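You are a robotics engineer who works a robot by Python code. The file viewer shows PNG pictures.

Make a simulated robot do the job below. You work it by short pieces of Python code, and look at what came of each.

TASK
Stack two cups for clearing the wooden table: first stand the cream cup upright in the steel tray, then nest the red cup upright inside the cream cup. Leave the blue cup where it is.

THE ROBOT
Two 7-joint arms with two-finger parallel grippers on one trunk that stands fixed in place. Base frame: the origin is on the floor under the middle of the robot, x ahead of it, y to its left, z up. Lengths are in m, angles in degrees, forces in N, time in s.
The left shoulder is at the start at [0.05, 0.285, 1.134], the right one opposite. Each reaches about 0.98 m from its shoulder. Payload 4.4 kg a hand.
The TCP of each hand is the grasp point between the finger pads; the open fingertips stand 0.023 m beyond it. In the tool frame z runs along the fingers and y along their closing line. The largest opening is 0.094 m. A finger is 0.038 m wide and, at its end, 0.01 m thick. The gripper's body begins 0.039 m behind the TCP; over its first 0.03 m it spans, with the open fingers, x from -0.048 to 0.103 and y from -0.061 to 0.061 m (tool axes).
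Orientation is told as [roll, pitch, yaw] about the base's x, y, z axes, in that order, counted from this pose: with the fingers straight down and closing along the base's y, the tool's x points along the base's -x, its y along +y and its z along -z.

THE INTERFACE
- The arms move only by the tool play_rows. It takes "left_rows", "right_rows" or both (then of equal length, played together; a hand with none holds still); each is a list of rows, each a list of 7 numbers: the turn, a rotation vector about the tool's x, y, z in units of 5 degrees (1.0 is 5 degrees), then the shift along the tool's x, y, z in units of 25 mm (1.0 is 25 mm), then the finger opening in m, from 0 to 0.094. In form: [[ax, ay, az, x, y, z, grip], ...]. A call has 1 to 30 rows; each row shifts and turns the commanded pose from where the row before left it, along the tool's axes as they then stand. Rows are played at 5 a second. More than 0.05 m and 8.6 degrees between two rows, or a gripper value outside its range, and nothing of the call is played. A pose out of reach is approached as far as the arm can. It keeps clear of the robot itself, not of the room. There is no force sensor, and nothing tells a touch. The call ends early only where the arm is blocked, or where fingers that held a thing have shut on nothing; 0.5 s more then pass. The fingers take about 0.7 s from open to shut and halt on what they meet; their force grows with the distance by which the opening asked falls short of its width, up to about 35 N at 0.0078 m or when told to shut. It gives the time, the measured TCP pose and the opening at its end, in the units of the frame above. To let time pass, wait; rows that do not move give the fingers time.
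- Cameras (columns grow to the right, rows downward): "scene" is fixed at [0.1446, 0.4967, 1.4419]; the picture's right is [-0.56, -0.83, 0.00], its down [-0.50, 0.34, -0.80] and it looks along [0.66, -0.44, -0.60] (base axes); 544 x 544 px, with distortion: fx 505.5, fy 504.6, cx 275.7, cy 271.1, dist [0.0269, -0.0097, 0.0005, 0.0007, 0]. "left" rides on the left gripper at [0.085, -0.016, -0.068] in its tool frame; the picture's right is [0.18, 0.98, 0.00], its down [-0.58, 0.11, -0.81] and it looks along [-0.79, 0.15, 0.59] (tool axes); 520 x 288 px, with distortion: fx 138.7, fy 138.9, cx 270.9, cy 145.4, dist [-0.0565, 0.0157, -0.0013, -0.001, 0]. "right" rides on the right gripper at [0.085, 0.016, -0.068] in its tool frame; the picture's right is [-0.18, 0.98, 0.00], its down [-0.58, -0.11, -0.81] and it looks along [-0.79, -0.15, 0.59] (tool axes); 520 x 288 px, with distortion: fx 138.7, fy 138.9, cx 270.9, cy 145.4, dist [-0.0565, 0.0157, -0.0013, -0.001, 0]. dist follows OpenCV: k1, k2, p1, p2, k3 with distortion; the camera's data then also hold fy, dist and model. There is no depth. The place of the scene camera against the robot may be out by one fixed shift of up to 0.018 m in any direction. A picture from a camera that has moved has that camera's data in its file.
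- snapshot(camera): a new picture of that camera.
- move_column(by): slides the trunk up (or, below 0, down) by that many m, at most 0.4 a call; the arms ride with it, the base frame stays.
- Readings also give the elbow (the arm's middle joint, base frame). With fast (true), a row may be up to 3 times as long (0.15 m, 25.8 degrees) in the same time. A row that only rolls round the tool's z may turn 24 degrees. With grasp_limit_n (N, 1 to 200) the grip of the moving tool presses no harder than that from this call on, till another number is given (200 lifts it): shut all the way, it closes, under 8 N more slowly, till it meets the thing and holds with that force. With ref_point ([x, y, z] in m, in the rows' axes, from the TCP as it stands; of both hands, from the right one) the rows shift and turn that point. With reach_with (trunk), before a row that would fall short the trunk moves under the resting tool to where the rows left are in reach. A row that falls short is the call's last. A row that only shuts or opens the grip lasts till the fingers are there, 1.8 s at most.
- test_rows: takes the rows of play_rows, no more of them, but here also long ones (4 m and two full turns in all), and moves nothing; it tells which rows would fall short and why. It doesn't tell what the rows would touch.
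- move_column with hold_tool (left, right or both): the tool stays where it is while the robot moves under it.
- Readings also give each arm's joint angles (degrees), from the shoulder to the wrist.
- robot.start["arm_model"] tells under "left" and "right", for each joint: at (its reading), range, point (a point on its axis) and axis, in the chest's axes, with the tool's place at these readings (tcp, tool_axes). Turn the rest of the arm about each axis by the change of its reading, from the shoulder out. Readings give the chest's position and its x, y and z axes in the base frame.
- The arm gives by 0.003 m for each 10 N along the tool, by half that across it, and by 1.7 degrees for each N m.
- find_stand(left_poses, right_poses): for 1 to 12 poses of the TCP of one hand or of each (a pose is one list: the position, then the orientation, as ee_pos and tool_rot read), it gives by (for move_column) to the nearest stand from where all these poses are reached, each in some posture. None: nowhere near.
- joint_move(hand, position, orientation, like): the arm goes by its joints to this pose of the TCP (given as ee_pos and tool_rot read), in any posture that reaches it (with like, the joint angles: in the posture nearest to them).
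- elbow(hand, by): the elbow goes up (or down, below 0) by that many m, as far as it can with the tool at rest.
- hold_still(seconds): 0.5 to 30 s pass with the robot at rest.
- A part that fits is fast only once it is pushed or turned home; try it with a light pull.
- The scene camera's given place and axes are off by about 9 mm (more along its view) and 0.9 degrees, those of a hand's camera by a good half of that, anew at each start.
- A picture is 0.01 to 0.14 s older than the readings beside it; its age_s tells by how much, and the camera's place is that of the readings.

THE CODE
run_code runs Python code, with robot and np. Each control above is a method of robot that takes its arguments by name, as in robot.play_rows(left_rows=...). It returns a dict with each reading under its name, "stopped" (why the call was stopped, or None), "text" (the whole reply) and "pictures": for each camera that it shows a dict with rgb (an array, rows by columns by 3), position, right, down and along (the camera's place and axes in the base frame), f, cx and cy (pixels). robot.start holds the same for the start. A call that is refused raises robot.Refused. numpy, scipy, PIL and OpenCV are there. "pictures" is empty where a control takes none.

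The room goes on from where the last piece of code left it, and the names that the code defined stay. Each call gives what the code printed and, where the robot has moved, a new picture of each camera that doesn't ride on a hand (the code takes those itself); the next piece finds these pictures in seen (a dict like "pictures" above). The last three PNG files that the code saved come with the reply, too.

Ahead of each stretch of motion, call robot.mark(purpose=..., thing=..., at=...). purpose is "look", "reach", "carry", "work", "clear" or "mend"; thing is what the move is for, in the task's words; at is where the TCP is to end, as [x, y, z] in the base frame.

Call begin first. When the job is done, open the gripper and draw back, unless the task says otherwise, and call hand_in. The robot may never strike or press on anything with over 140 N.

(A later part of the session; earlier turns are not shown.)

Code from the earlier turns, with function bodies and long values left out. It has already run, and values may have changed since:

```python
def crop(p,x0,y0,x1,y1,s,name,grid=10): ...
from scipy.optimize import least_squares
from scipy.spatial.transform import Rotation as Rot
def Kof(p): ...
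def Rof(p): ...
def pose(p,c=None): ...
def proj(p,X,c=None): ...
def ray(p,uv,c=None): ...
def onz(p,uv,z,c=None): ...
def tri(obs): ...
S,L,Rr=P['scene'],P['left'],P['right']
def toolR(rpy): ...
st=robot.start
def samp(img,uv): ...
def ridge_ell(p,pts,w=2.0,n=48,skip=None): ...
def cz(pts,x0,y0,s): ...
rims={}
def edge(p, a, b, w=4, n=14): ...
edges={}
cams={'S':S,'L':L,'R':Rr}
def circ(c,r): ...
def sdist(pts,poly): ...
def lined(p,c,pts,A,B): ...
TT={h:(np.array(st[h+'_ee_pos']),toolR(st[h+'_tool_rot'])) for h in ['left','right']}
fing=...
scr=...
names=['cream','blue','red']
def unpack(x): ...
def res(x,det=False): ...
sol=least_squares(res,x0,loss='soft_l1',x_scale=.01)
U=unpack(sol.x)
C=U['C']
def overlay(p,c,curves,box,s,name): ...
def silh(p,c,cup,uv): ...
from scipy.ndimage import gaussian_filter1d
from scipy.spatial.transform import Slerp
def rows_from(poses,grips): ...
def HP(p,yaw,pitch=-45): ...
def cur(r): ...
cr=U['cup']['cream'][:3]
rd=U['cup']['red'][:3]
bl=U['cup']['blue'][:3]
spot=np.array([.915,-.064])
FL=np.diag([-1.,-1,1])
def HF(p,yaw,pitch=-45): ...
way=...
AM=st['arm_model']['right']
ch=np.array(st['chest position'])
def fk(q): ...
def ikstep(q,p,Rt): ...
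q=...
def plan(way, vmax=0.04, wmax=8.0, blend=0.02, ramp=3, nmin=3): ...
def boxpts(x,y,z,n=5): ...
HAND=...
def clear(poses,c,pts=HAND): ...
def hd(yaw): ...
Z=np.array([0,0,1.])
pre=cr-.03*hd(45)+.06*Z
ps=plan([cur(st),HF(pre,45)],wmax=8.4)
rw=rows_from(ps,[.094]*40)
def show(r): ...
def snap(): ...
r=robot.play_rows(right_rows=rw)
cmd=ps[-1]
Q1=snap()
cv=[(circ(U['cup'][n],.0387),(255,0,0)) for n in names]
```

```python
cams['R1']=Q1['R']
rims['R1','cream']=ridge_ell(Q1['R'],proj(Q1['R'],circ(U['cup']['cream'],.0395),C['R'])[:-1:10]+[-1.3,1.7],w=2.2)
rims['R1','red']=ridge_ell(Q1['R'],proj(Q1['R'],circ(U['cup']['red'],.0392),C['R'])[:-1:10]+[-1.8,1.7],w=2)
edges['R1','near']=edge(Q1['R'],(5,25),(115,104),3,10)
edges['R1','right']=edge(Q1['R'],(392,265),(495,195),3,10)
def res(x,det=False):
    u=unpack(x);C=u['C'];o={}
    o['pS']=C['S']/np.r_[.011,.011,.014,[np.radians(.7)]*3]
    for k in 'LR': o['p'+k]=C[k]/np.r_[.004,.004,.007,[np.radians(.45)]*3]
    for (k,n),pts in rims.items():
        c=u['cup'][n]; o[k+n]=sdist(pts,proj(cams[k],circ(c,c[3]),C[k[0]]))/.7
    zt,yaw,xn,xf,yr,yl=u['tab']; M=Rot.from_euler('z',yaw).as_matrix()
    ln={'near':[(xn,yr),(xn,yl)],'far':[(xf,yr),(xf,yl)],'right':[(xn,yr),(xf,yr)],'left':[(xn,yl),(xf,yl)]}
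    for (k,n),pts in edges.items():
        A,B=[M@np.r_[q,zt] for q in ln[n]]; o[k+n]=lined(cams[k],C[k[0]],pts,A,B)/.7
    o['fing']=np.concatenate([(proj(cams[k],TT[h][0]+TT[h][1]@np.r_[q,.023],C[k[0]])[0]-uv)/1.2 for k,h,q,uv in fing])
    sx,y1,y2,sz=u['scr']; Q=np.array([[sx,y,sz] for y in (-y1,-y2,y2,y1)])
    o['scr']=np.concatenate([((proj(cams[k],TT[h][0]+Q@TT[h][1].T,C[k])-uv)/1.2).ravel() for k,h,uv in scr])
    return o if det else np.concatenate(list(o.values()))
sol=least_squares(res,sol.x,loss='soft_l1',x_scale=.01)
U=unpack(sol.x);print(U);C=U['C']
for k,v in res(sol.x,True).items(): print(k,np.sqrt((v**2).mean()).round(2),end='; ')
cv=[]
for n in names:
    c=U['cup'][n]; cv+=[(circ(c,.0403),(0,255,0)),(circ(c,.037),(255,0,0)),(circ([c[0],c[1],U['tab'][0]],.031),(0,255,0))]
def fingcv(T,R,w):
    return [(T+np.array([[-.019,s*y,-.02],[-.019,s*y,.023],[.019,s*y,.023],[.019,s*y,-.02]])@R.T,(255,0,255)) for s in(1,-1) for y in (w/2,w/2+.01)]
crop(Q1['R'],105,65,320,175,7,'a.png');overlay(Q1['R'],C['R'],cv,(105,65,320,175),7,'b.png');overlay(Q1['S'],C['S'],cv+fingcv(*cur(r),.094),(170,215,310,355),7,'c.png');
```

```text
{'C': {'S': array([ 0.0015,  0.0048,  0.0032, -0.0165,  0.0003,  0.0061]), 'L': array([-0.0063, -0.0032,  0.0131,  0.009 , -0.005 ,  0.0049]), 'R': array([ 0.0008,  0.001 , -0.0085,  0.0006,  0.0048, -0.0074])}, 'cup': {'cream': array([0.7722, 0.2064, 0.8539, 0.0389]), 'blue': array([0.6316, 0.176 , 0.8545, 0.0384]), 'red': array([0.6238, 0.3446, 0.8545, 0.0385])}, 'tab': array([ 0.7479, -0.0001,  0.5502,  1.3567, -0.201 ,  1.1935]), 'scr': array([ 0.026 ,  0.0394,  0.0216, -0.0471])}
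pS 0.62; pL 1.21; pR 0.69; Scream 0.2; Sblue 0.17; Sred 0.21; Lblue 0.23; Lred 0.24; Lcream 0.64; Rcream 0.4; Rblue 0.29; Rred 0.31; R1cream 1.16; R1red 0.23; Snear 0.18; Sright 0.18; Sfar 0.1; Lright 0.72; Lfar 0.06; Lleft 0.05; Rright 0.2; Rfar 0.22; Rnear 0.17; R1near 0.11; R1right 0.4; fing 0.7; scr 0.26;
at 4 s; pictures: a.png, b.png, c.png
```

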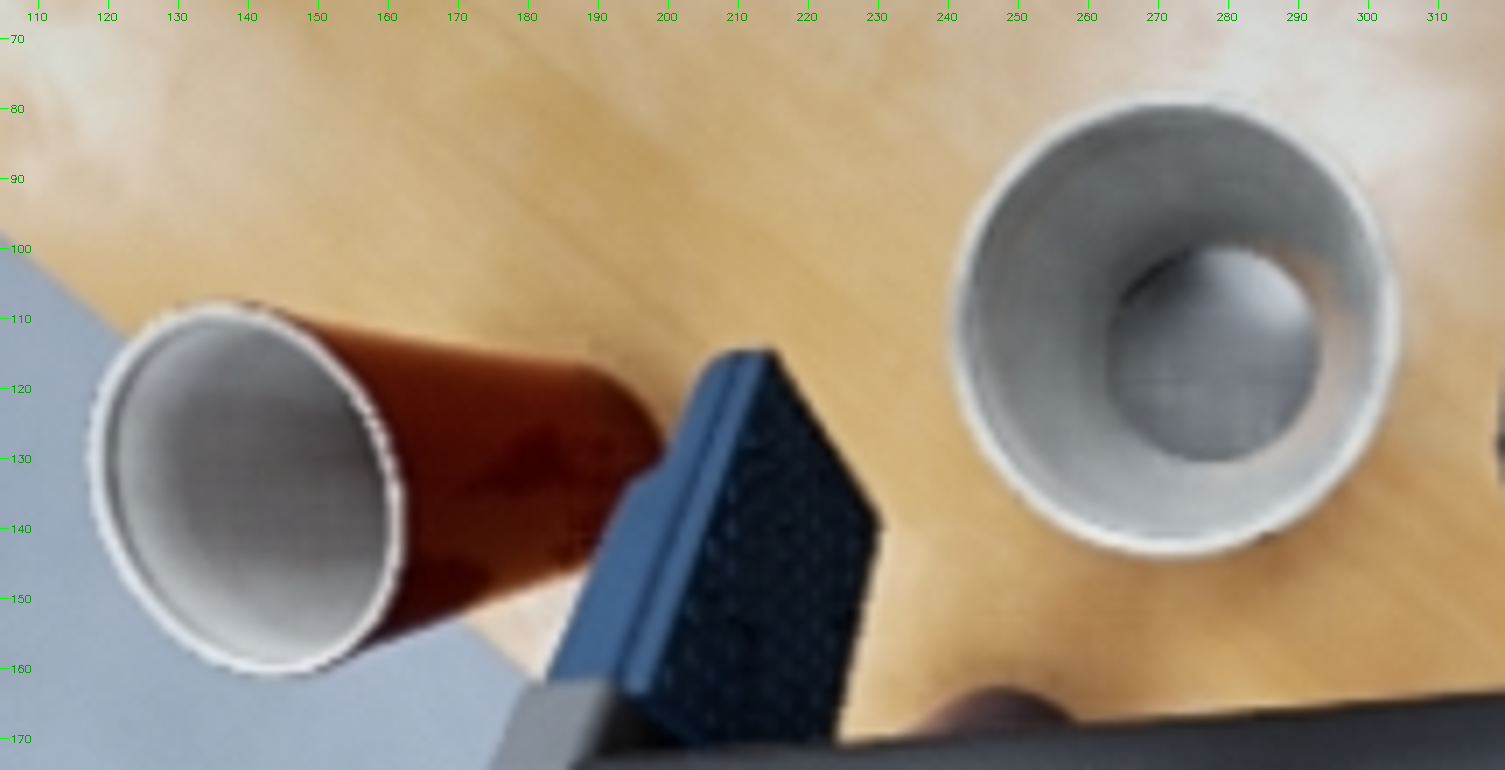

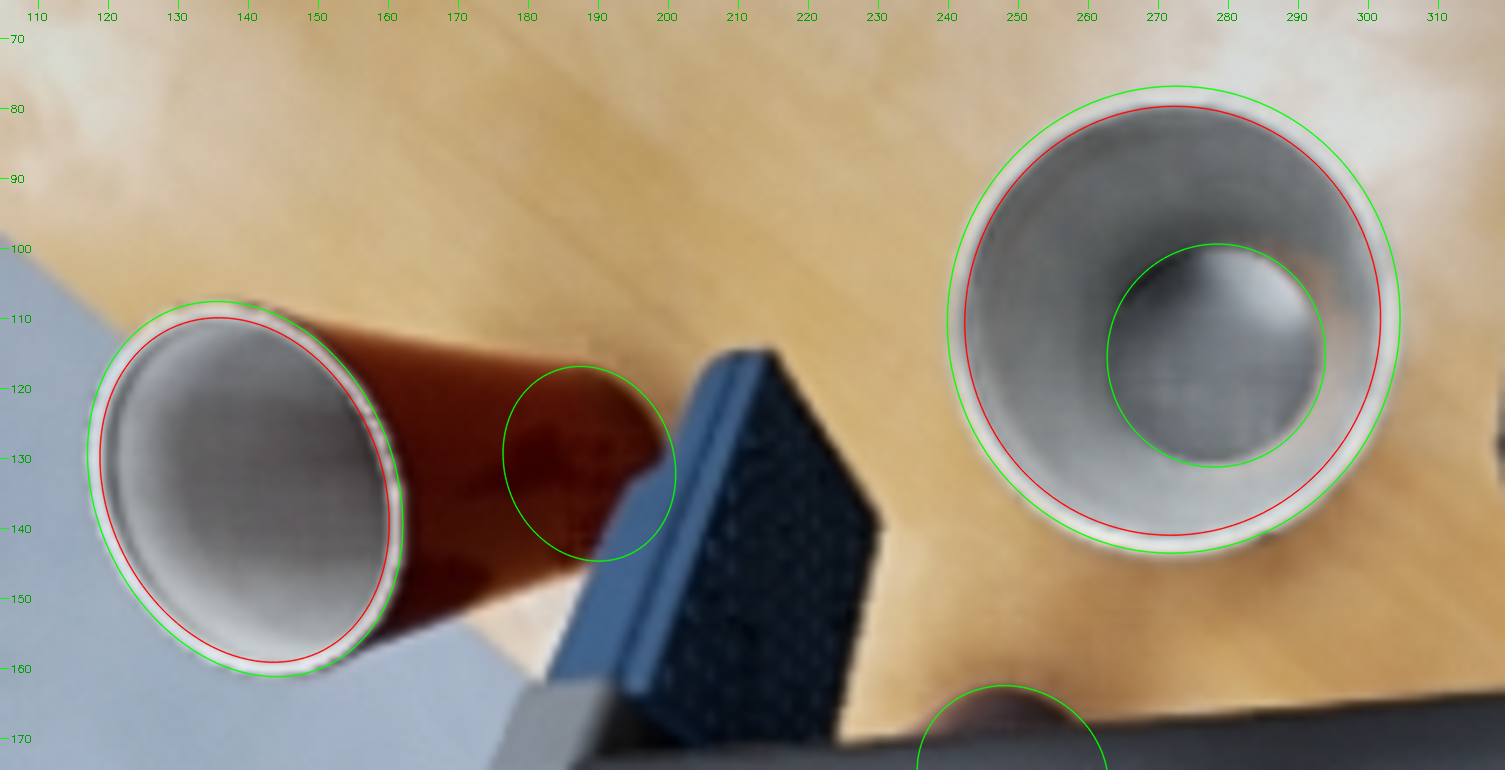

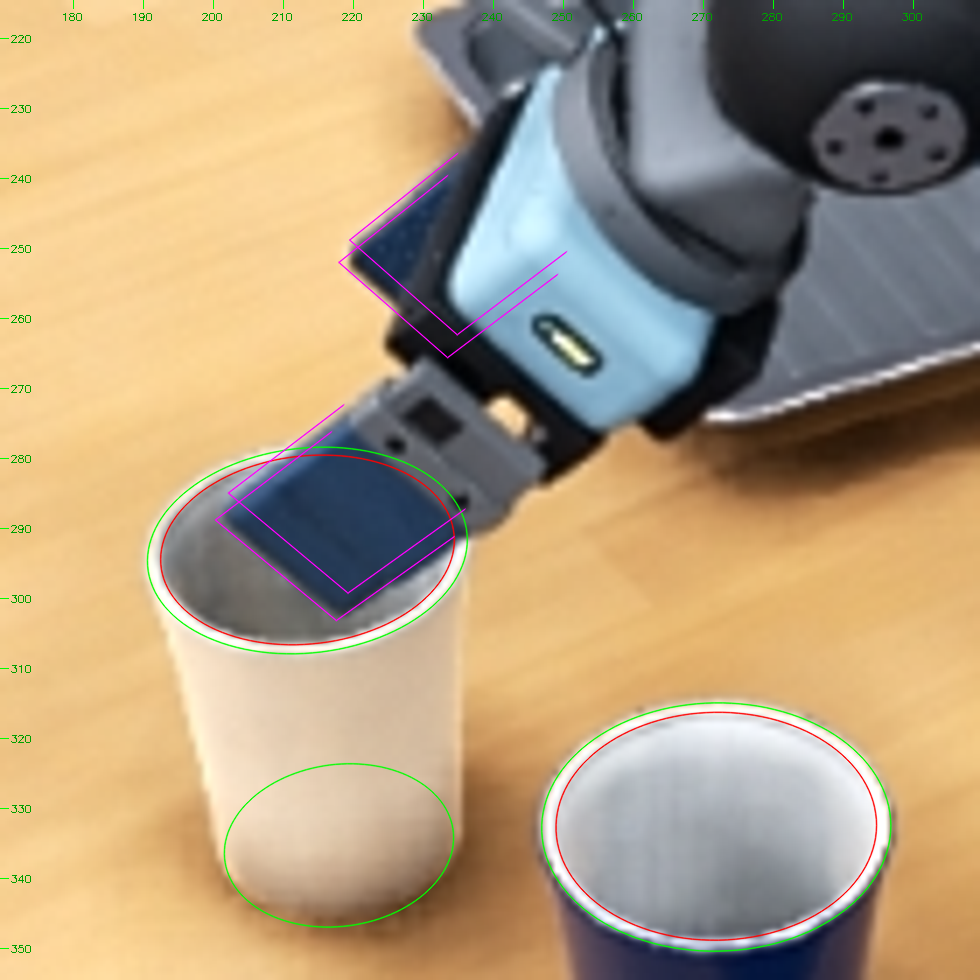

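```python
cr=U['cup']['cream'][:3].copy();rd=U['cup']['red'][:3].copy();bl=U['cup']['blue'][:3].copy()
g=HF(cr+.003*Z,45)
ps=plan([cur(r),g],vmax=.018,ramp=2)
rw=rows_from(ps,[.094]*40)+[[0,0,0,0,0,0,0.0]]
robot.mark(purpose='reach',thing='cream cup',at=[float(v) for v in g[0]])
r=robot.play_rows(right_rows=rw,grasp_limit_n=15);show(r);print(g[0]);rg1=r
Q2=snap()
cv=[(circ(cr,.0403),(0,255,0)),(circ(cr,.037),(255,0,0)),(circ([cr[0],cr[1],.752],.030),(0,255,0))]
overlay(Q2['R'],C['R'],cv,(160,60,390,220),6,'a.png');overlay(Q2['S'],C['S'],cv,(170,235,310,375),7,'b.png');
```

```text
{'stopped': None, 'clock': 7.5, 'left_ee_pos': [0.567, 0.4594, 1.1715], 'right_ee_pos': [0.7737, 0.2067, 0.8582], 'right_tool_rot': [0.4, 45.2, -134.7], 'right_width': 0.0806, 'right_joint angles': [70.6, -11.6, -77.8, 42.4, -123.0, 41.8, 11.6], 'right_elbow': [0.4379, -0.1794, 1.0054], "right joints allow a turn about the tool's z of": [170.0, -190.0], 'chest position': [-0.001, -0.0009, 1.1352]}
[0.7722 0.2064 0.8569]
at 7 s; pictures: scene, a.png, b.png
```

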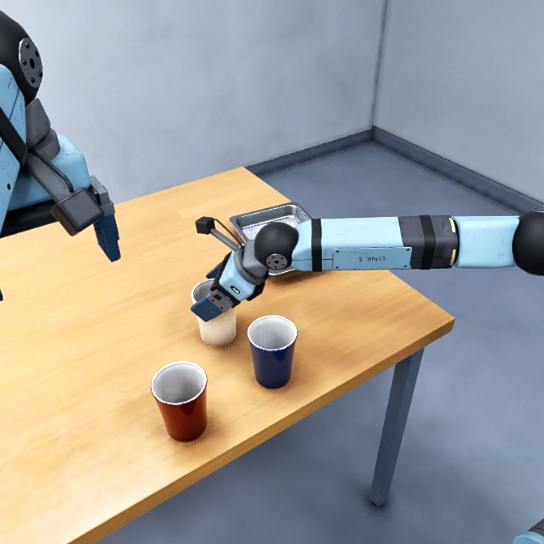

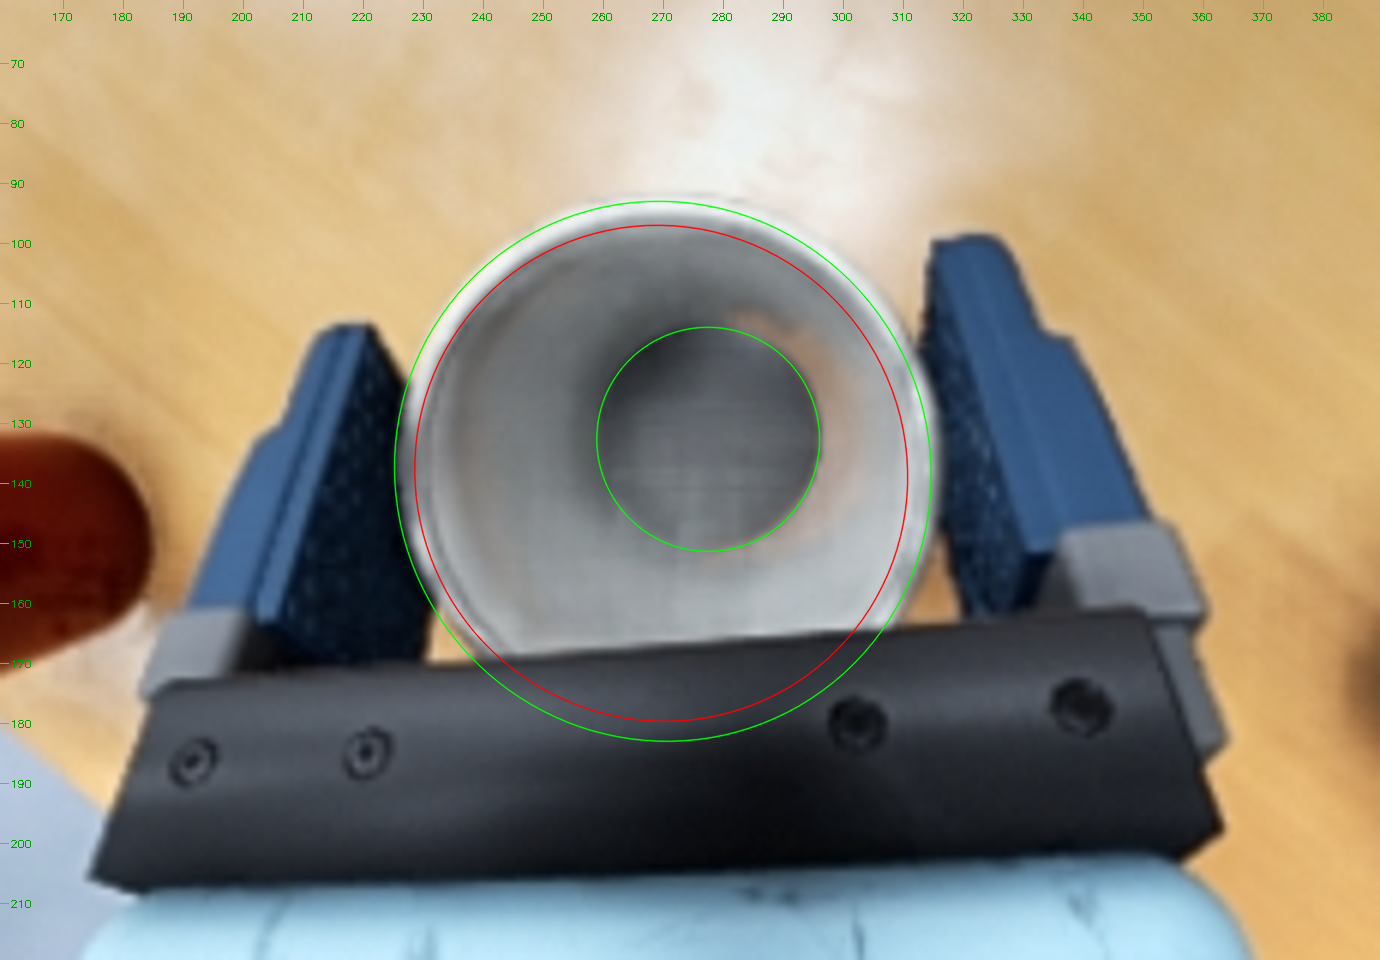

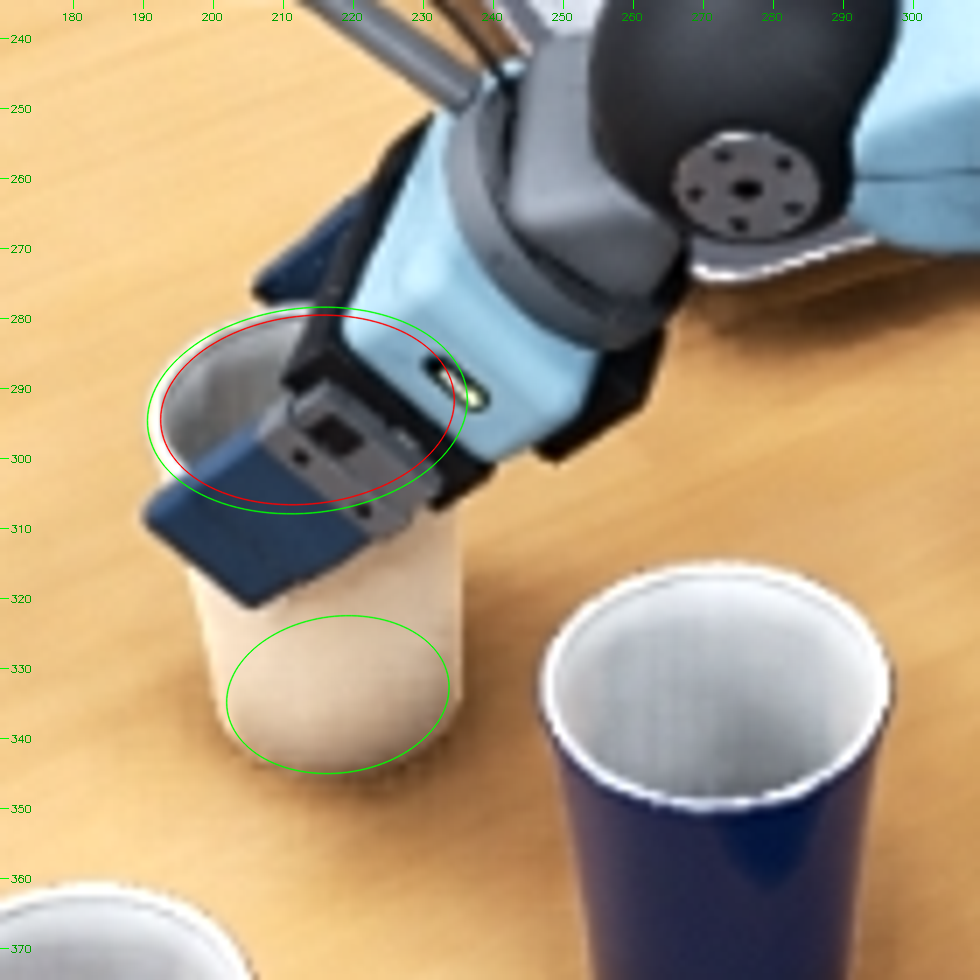

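```python
print('nl',tri([(S,(271,275),C['S']),(Q1['R'],(373.5,147),C['R'])]),'nr',tri([(S,(345.5,252),C['S']),(Q1['R'],(437,219),C['R'])]))
tc=onz(S,[(345.5,252),(295,201),(228.5,217.5),(271,275)],.779,C['S']);print(tc,tc.mean(0))
spot=np.array([.915,-.062])
zg=rg1['right_ee_pos'][2]
p0=cur(r)
way=[p0,HF(p0[0]+[.004,-.008,.075],44),HF([spot[0]-.004,spot[1]+.008,zg+.08],21),HF([*spot,zg+.018],20)]
ps=plan(way,vmax=.03,blend=.022,ramp=3)
print(np.array([p for p,_ in ps]),clear(ps,bl))
rw=rows_from(ps,[0.]*40)
t=robot.test_rows(right_rows=rw)['text'];print(t)
if 'every row' in t:
    robot.mark(purpose='carry',thing='cream cup',at=[*map(float,spot),zg+.002])
    r=robot.play_rows(right_rows=rw);show(r);print(ps[-1][0])
    Q3=snap();c=cur(r)[0]+[-.001,0,-.004]
    cv=[(circ(c,.0403),(0,255,0)),(circ(c-.104*Z,.031),(0,255,0))]
    overlay(Q3['R'],C['R'],cv,(120,20,420,220),5,'a.png');overlay(Q3['S'],C['S'],cv,(220,150,360,290),7,'b.png');
```

```text
nl (array([0.8323, 0.0436, 0.7819]), [array([ 0.4, -0.3]), array([-0.5, -0.4])]) nr (array([ 0.8081, -0.1366,  0.7801]), [array([-0.1,  0.3]), array([0.6, 0.3])])
[[ 0.8099 -0.1386  0.779 ]
 [ 1.0541 -0.1772  0.779 ]
 [ 1.0817  0.003   0.779 ]
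 [ 0.8349  0.0428  0.779 ]] [ 0.9452 -0.0675  0.779 ]
[[ 0.7737  0.2067  0.8582]
 [ 0.774   0.2062  0.8629]
 [ 0.7747  0.2047  0.8769]
 [ 0.7762  0.2017  0.8997]
 [ 0.7802  0.1941  0.922 ]
 [ 0.7893  0.1768  0.932 ]
 [ 0.8018  0.153   0.934 ]
 [ 0.815   0.128   0.9346]
 [ 0.8282  0.103   0.9351]
 [ 0.8413  0.078   0.9356]
 [ 0.8545  0.0531  0.9361]
 [ 0.8677  0.0281  0.9366]
 [ 0.8809  0.0031  0.9371]
 [ 0.8939 -0.0216  0.9371]
 [ 0.9051 -0.0429  0.9327]
 [ 0.9114 -0.055   0.916 ]
 [ 0.9137 -0.0595  0.8947]
 [ 0.9147 -0.0614  0.8808]
 [ 0.915  -0.062   0.8762]] [0.015 0.018 0.028 0.045 0.066 0.078 0.086 0.098 0.113 0.132 0.152 0.174
 0.197 0.22  0.238 0.244 0.242 0.24  0.239]
every row is in reach
{'stopped': None, 'clock': 11.3, 'left_ee_pos': [0.5676, 0.4594, 1.1712], 'right_ee_pos': [0.9139, -0.0637, 0.8728], 'right_tool_rot': [-0.4, 45.0, -160.0], 'right_width': 0.0806, 'right_joint angles': [74.0, 4.0, -73.8, 36.9, -123.1, 42.1, 16.8], 'right_elbow': [0.4533, -0.2933, 1.0242], "right joints allow a turn about the tool's z of": [170.0, -190.0], 'chest position': [0.0012, 0.0002, 1.1336]}
[ 0.915  -0.062   0.8762]
at 11 s; pictures: scene, a.png, b.png
```

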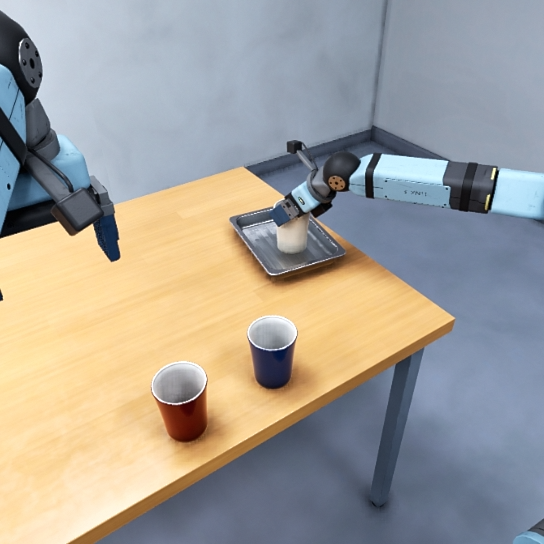

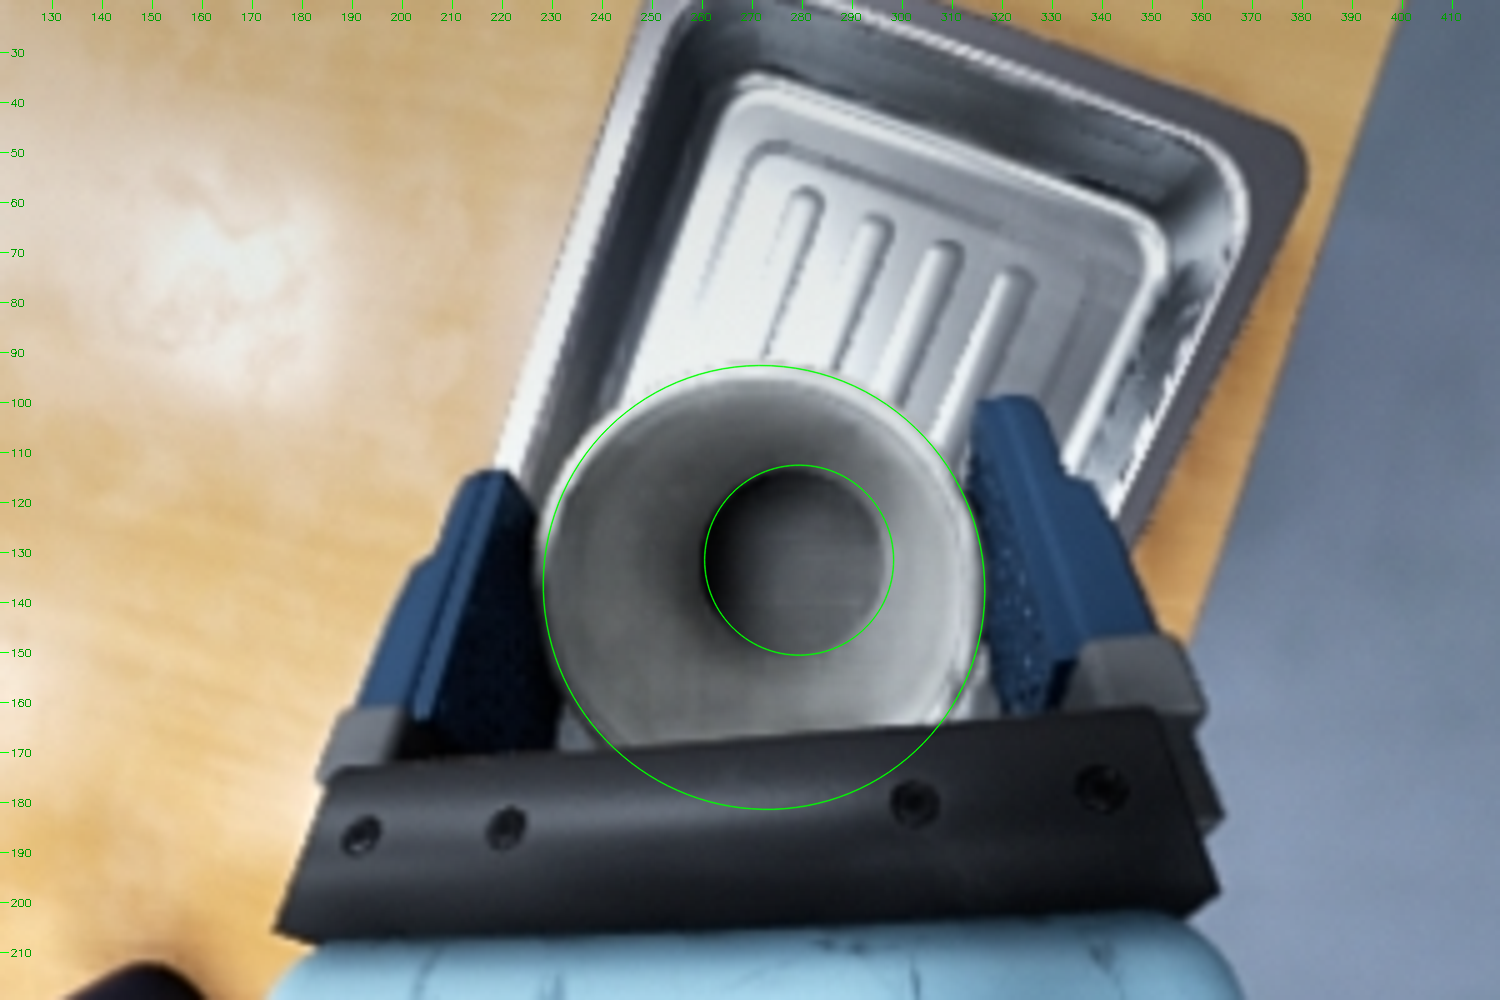

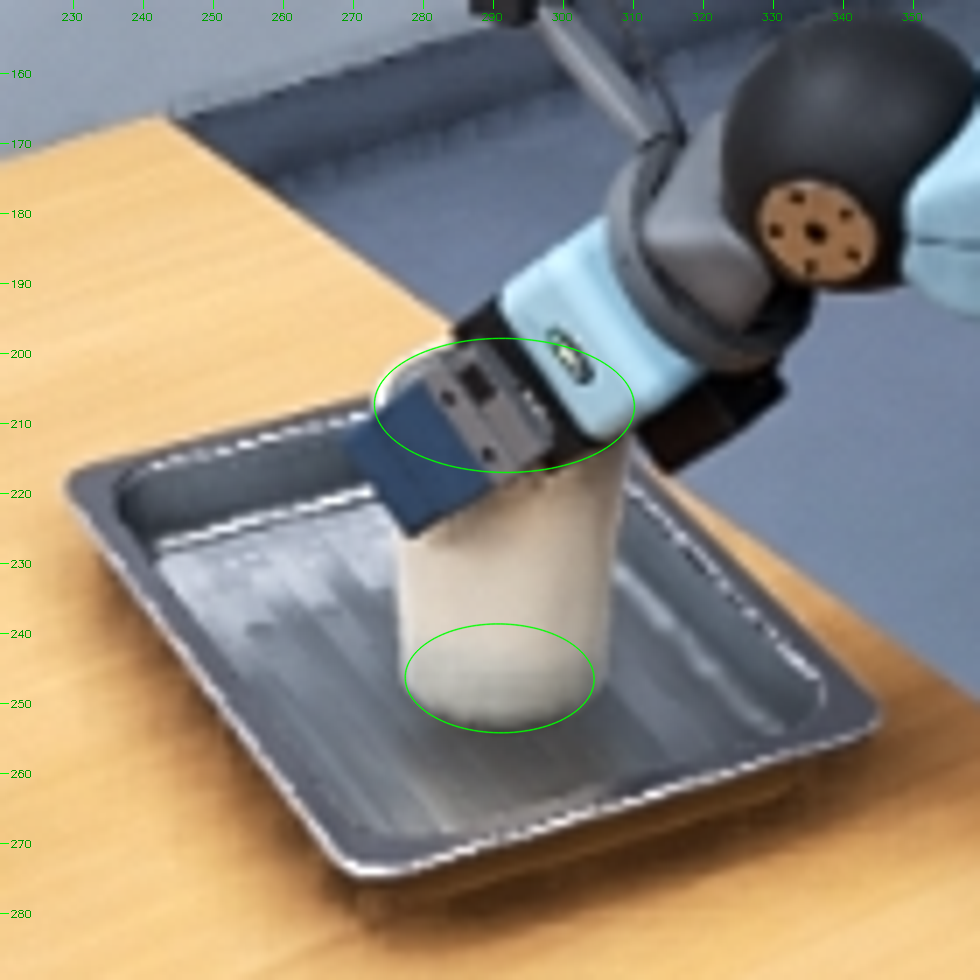

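```python
p0=cur(r)
ps=plan([p0,(p0[0]-.0128*Z,p0[1])],vmax=.006,ramp=1.5)
robot.mark(purpose='carry',thing='cream cup',at=[float(v) for v in ps[-1][0]])
r=robot.play_rows(right_rows=rows_from(ps,[0.]*40));show(r);print(ps[-1][0],len(ps))
Q4=snap();c=cur(r)[0]+[-.001,0,-.004]
cv=[(circ(c,.0403),(0,255,0)),(circ(c-.104*Z,.031),(0,255,0))]
overlay(Q4['R'],C['R'],cv,(120,20,420,220),5,'a.png');overlay(Q4['S'],C['S'],cv,(220,150,360,290),7,'b.png');
```

```text
{'stopped': None, 'clock': 12.4, 'left_ee_pos': [0.5673, 0.4594, 1.1714], 'right_ee_pos': [0.9139, -0.0639, 0.8623], 'right_tool_rot': [-0.3, 44.9, -160.0], 'right_width': 0.0806, 'right_joint angles': [73.3, 3.3, -73.8, 35.3, -123.0, 40.9, 16.0], 'right_elbow': [0.4564, -0.2891, 1.0212], "right joints allow a turn about the tool's z of": [170.0, -190.0], 'chest position': [0.0009, 0.0002, 1.1337]}
[ 0.9139 -0.0637  0.86  ] 5
at 12 s; pictures: scene, a.png, b.png
```

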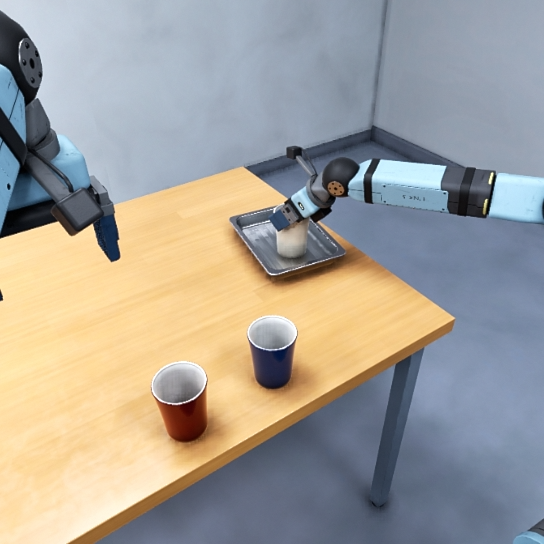

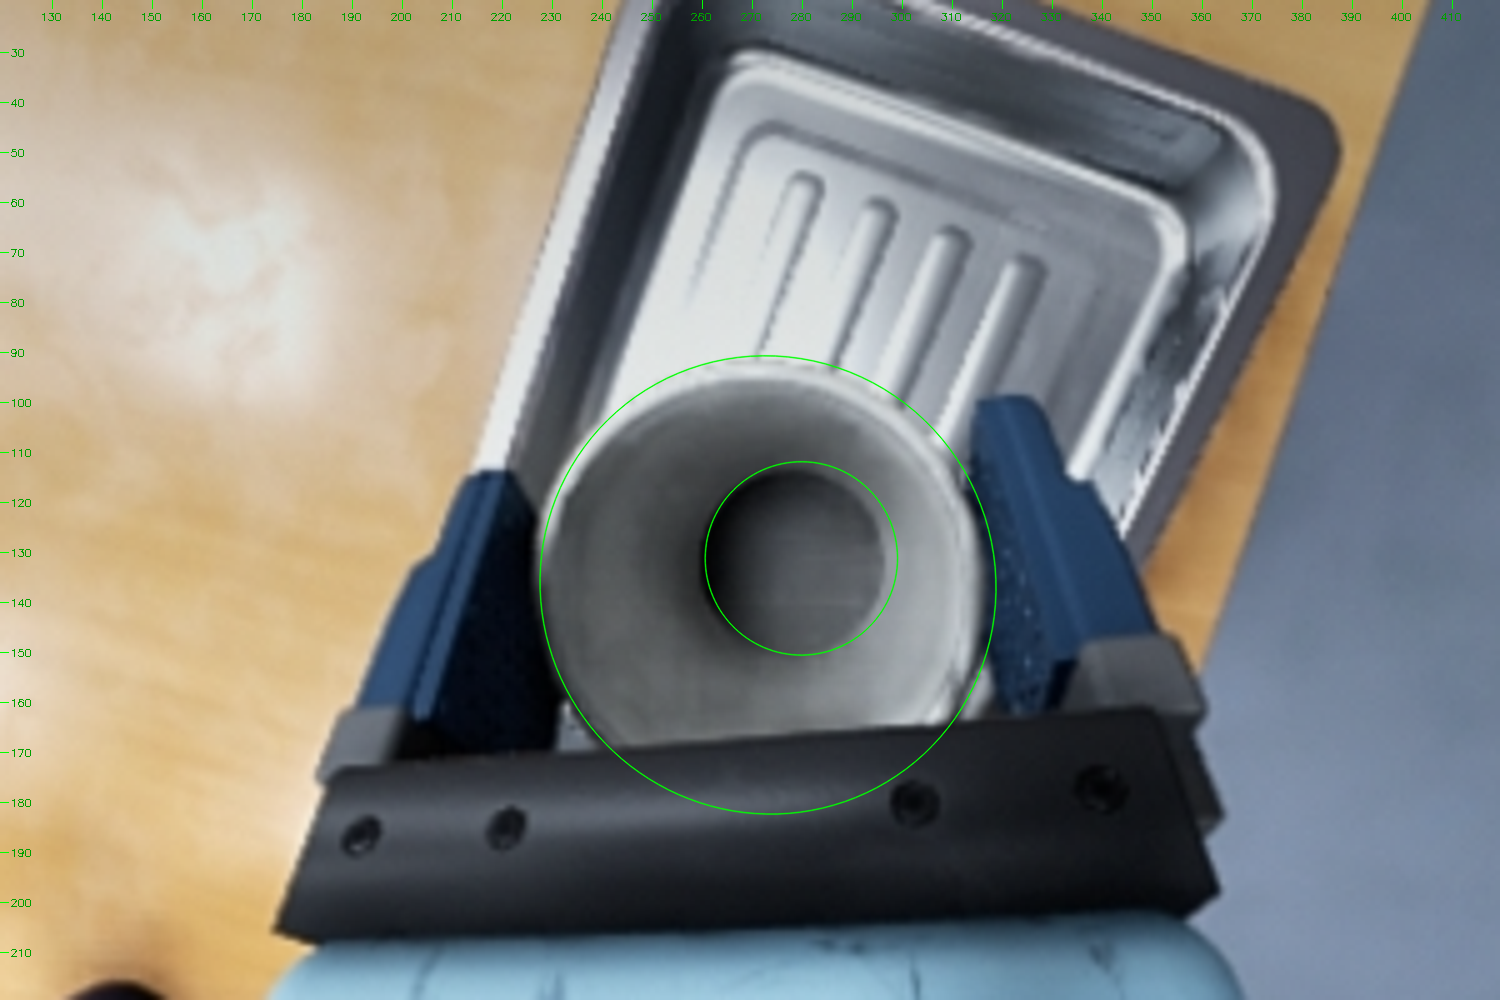

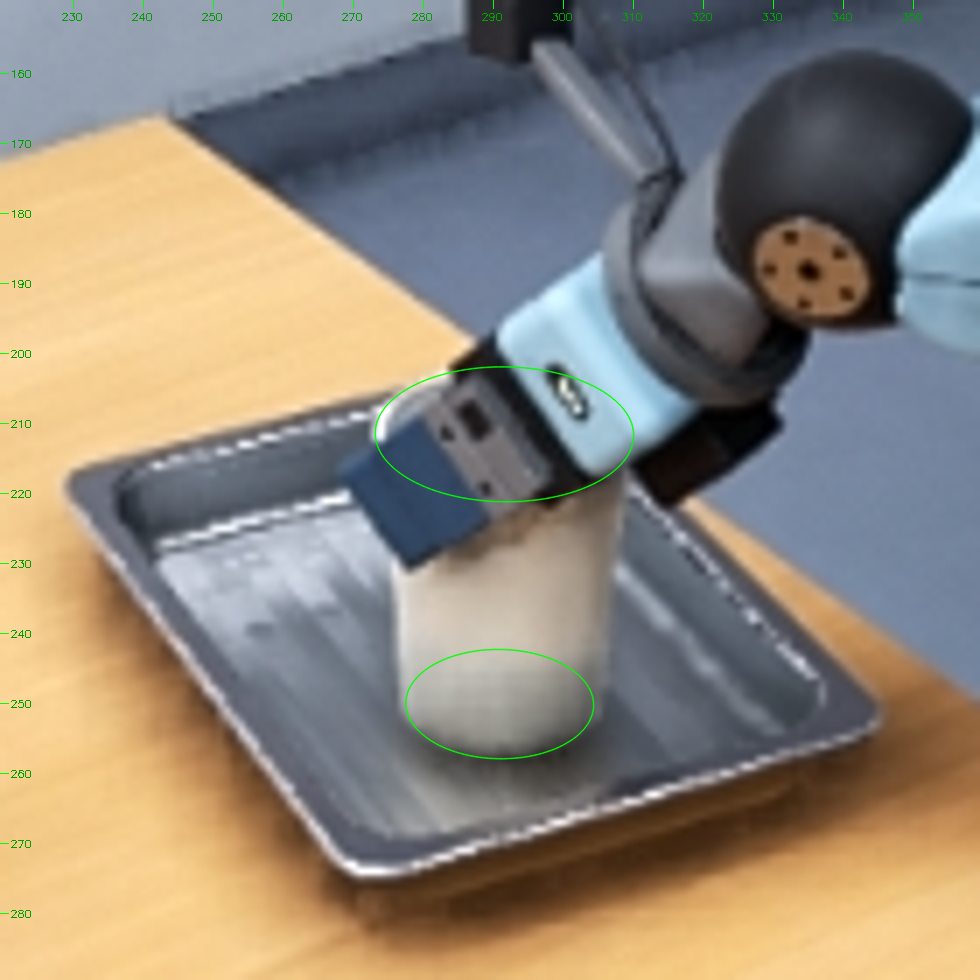

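```python
Rc0,tc0=pose(Rr);T0,RT0=TT['right']
Roff=Rc0.T@RT0;toff=Rc0.T@(T0-tc0)
def tcp(p):
    R,t=pose(p);return (t+R@toff,R@Roff)
for q in (Q1,Q2,Q3,Q4): print(tcp(q['R'])[0])
s=robot.snapshot(camera='right');print(s['text'][:600]);now=tcp(s['pictures']['right']);print(now[0])
pre=rd-.03*hd(45)+.065*Z
way=[now,HF(now[0]-.035*hd(20)+.07*Z,20),HF([.74,.12,.965],34),HF(pre,45)]
ps=plan(way,vmax=.04,blend=.018,ramp=3)
cc=np.array([.913,-.064,.857])
print(len(ps),clear(ps,cc),clear(ps,bl),clear(ps,rd))
rw=[[0,0,0,0,0,0,.094]]+rows_from(ps,[.094]*40)
print(robot.test_rows(right_rows=rw+rows_from([ps[-1],HF(rd+.012*Z,45),HF(rd+.15*Z,45)],[.094]*3))['text'])
```

```text
[0.7524 0.1831 0.9103]
[0.7729 0.2044 0.8576]
[ 0.9117 -0.0643  0.8747]
[ 0.9107 -0.0635  0.8605]
taken
[ 0.9107 -0.0635  0.8605]
19 [0.006 0.006 0.007 0.026 0.045 0.052 0.061 0.08  0.108 0.14  0.173 0.205
 0.238 0.272 0.308 0.344 0.374 0.391 0.396] [0.234 0.235 0.237 0.239 0.227 0.197 0.167 0.141 0.119 0.099 0.086 0.076
 0.07  0.07  0.059 0.057 0.063 0.063 0.065] [0.384 0.384 0.385 0.385 0.372 0.341 0.306 0.27  0.235 0.202 0.169 0.135
 0.102 0.073 0.054 0.046 0.04  0.038 0.038]
every row is in reach
at 12 s; pictures: scene
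```

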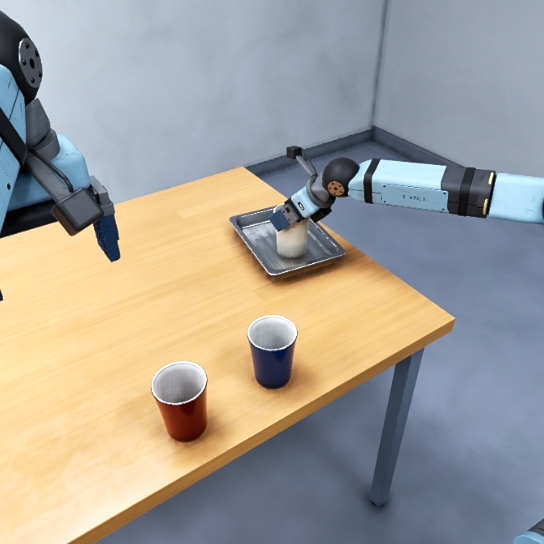

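```python
robot.mark(purpose='clear',thing='cream cup',at=[float(v) for v in now[0]])
r=robot.play_rows(right_rows=[[0,0,0,0,0,0,.094]]);show(r);r5=r
Q5=snap();print(tcp(Q5['R'])[0])
if r['right_width']>.092 and not r['stopped']:
    now=((cur(r)[0]+tcp(Q5['R'])[0])/2,cur(r)[1])
    way=[now,HF(now[0]-.035*hd(20)+.07*Z,20),HF([.74,.12,.965],34),HF(pre,45)]
    ps=plan(way,vmax=.04,blend=.018,ramp=3)
    robot.mark(purpose='reach',thing='red cup',at=[float(v) for v in rd+.012*Z])
    r=robot.play_rows(right_rows=rows_from(ps,[.094]*40));show(r);print(pre)
    Q6=snap();print(tcp(Q6['R'])[0])
    cv=[(circ(rd,.0403),(0,255,0)),(circ([*rd[:2],.752],.030),(0,255,0)),(circ(cc,.0403),(0,255,0)),(circ(cc-.104*Z,.031),(0,255,0))]
    overlay(Q5['R'],C['R'],cv,(160,60,390,220),5,'a.png');overlay(Q6['R'],C['R'],cv,(160,50,390,210),6,'b.png');overlay(Q6['S'],C['S'],cv,(130,170,370,450),4,'c.png');
```

```text
{'stopped': None, 'clock': 13.0, 'left_ee_pos': [0.5674, 0.4594, 1.1712], 'right_ee_pos': [0.9142, -0.0629, 0.8604], 'right_tool_rot': [-0.2, 45.0, -160.5], 'right_width': 0.0938, 'right_joint angles': [73.3, 3.2, -74.1, 35.3, -123.5, 40.9, 17.0], 'right_elbow': [0.451, -0.2889, 1.0184], "right joints allow a turn about the tool's z of": [170.0, -190.0], 'chest position': [0.001, 0.0002, 1.1336]}
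[ 0.9122 -0.065   0.8605]
{'stopped': None, 'clock': 17.0, 'left_ee_pos': [0.5672, 0.4595, 1.1714], 'right_ee_pos': [0.6013, 0.3228, 0.92], 'right_tool_rot': [0.0, 44.7, -134.9], 'right_width': 0.0938, 'right_joint angles': [72.3, -16.4, -82.5, 65.0, -138.8, 57.8, 41.8], 'right_elbow': [0.4288, -0.1483, 1.0183], "right joints allow a turn about the tool's z of": [80.0, -240.0], 'chest position': [0.0009, 0.0002, 1.1336]}
[0.6026 0.3234 0.9195]
[0.6006 0.3207 0.9214]
at 17 s; pictures: scene, a.png, b.png, c.png
```

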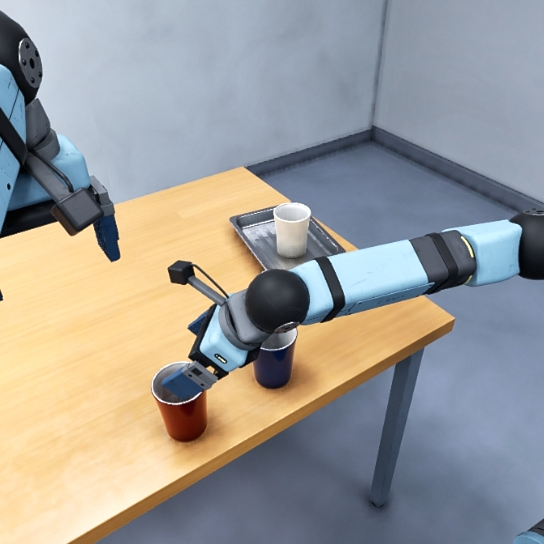

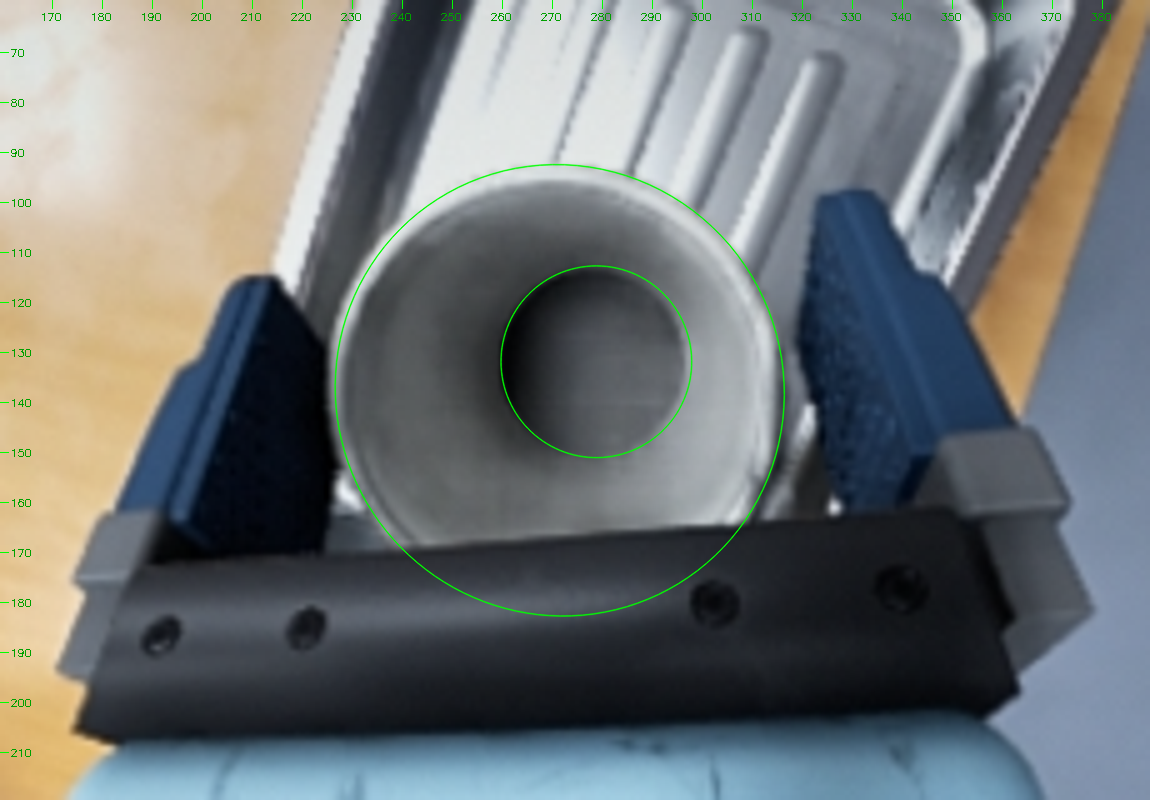

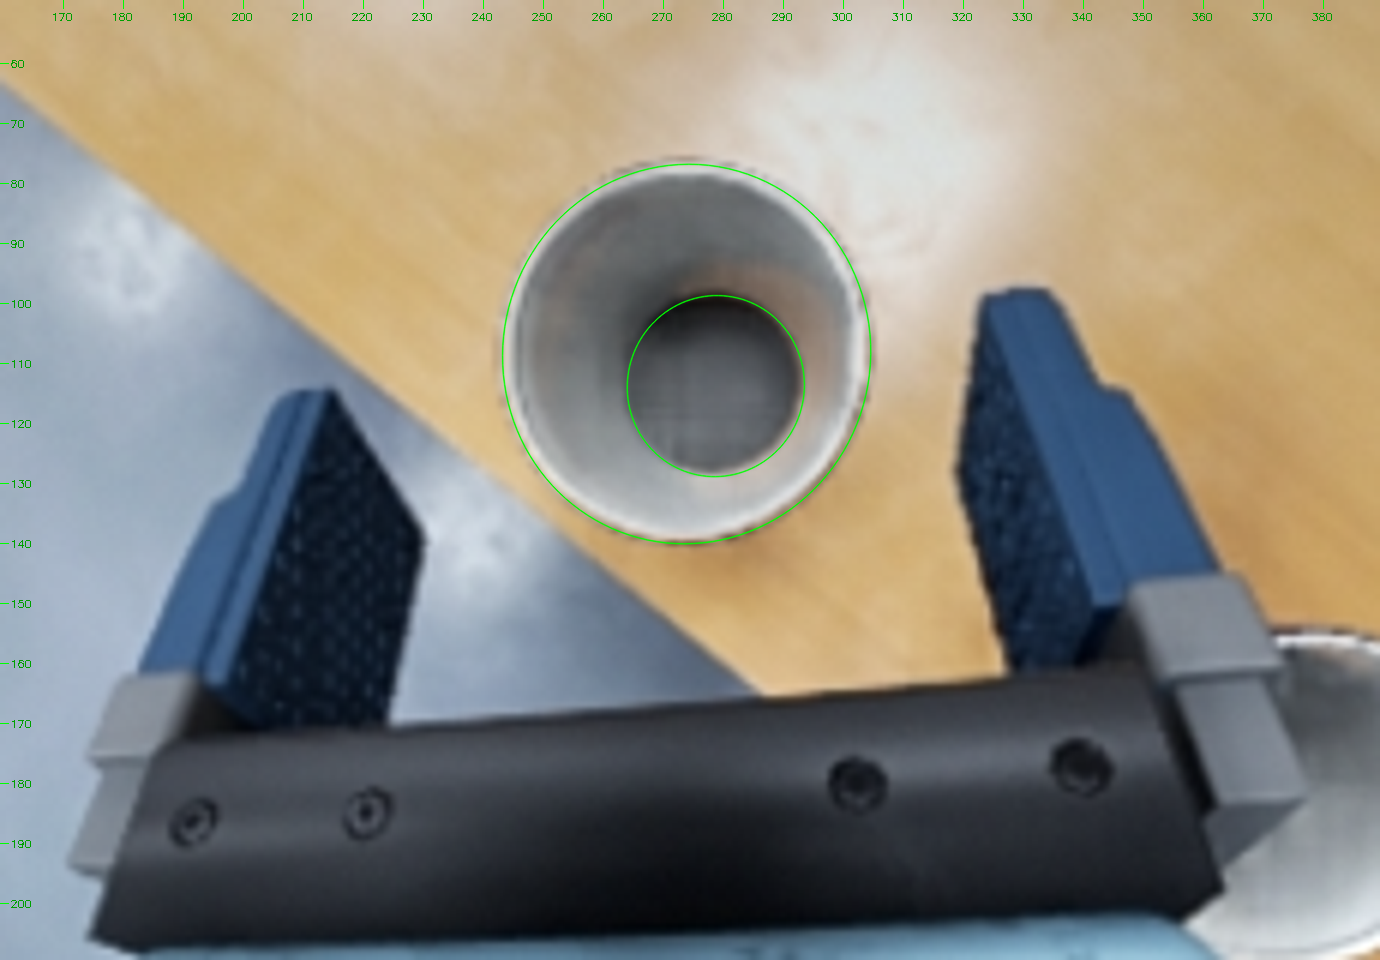

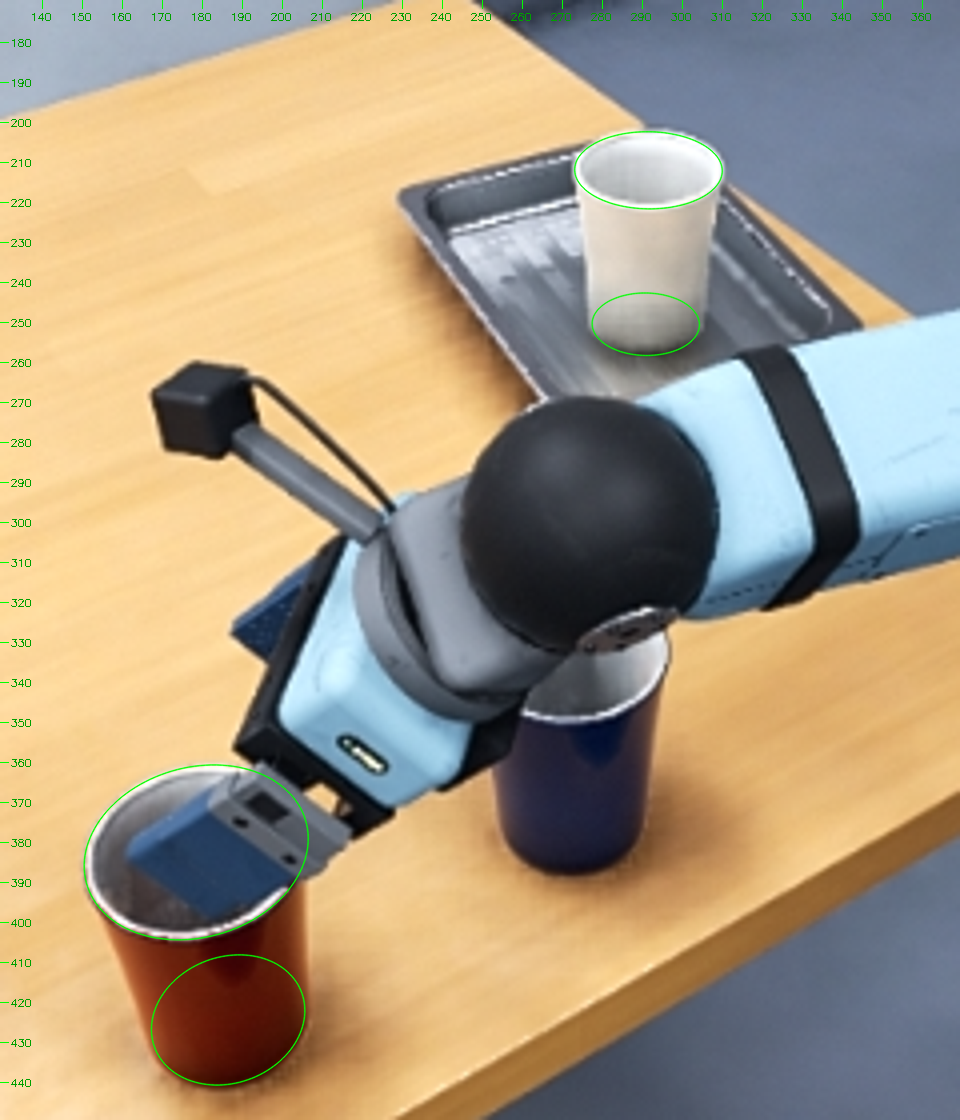

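```python
def est(r,q):
    a=cur(r);b=tcp(q['R']);return ((2*a[0]+b[0])/3,Rot.from_matrix([a[1],b[1]]).mean().as_matrix())
g=HF(rd+.0125*Z,45)
ps=plan([est(r,Q6),g],vmax=.018,ramp=2)
rw=rows_from(ps,[.094]*40)+[[0,0,0,0,0,0,0.0]]
robot.mark(purpose='reach',thing='red cup',at=[float(v) for v in g[0]])
r=robot.play_rows(right_rows=rw,grasp_limit_n=15);show(r);print(g[0]);rg2=r
Q7=snap();print(tcp(Q7['R'])[0])
cv=[(circ(rd,.0403),(0,255,0)),(circ([rd[0],rd[1],.752],.030),(0,255,0))]
overlay(Q7['R'],C['R'],cv,(160,60,390,220),6,'a.png');overlay(Q7['S'],C['S'],cv,(130,310,270,450),7,'b.png');
```

```text
{'stopped': None, 'clock': 19.8, 'left_ee_pos': [0.5673, 0.4594, 1.1714], 'right_ee_pos': [0.6231, 0.3449, 0.8664], 'right_tool_rot': [0.0, 45.1, -134.9], 'right_width': 0.0806, 'right_joint angles': [69.1, -21.4, -84.3, 52.4, -139.3, 49.8, 37.9], 'right_elbow': [0.4119, -0.1113, 0.9973], "right joints allow a turn about the tool's z of": [40.0, -220.0], 'chest position': [0.0009, 0.0002, 1.1336]}
[0.6238 0.3446 0.867 ]
[0.6231 0.3438 0.8658]
at 20 s; pictures: scene, a.png, b.png
```

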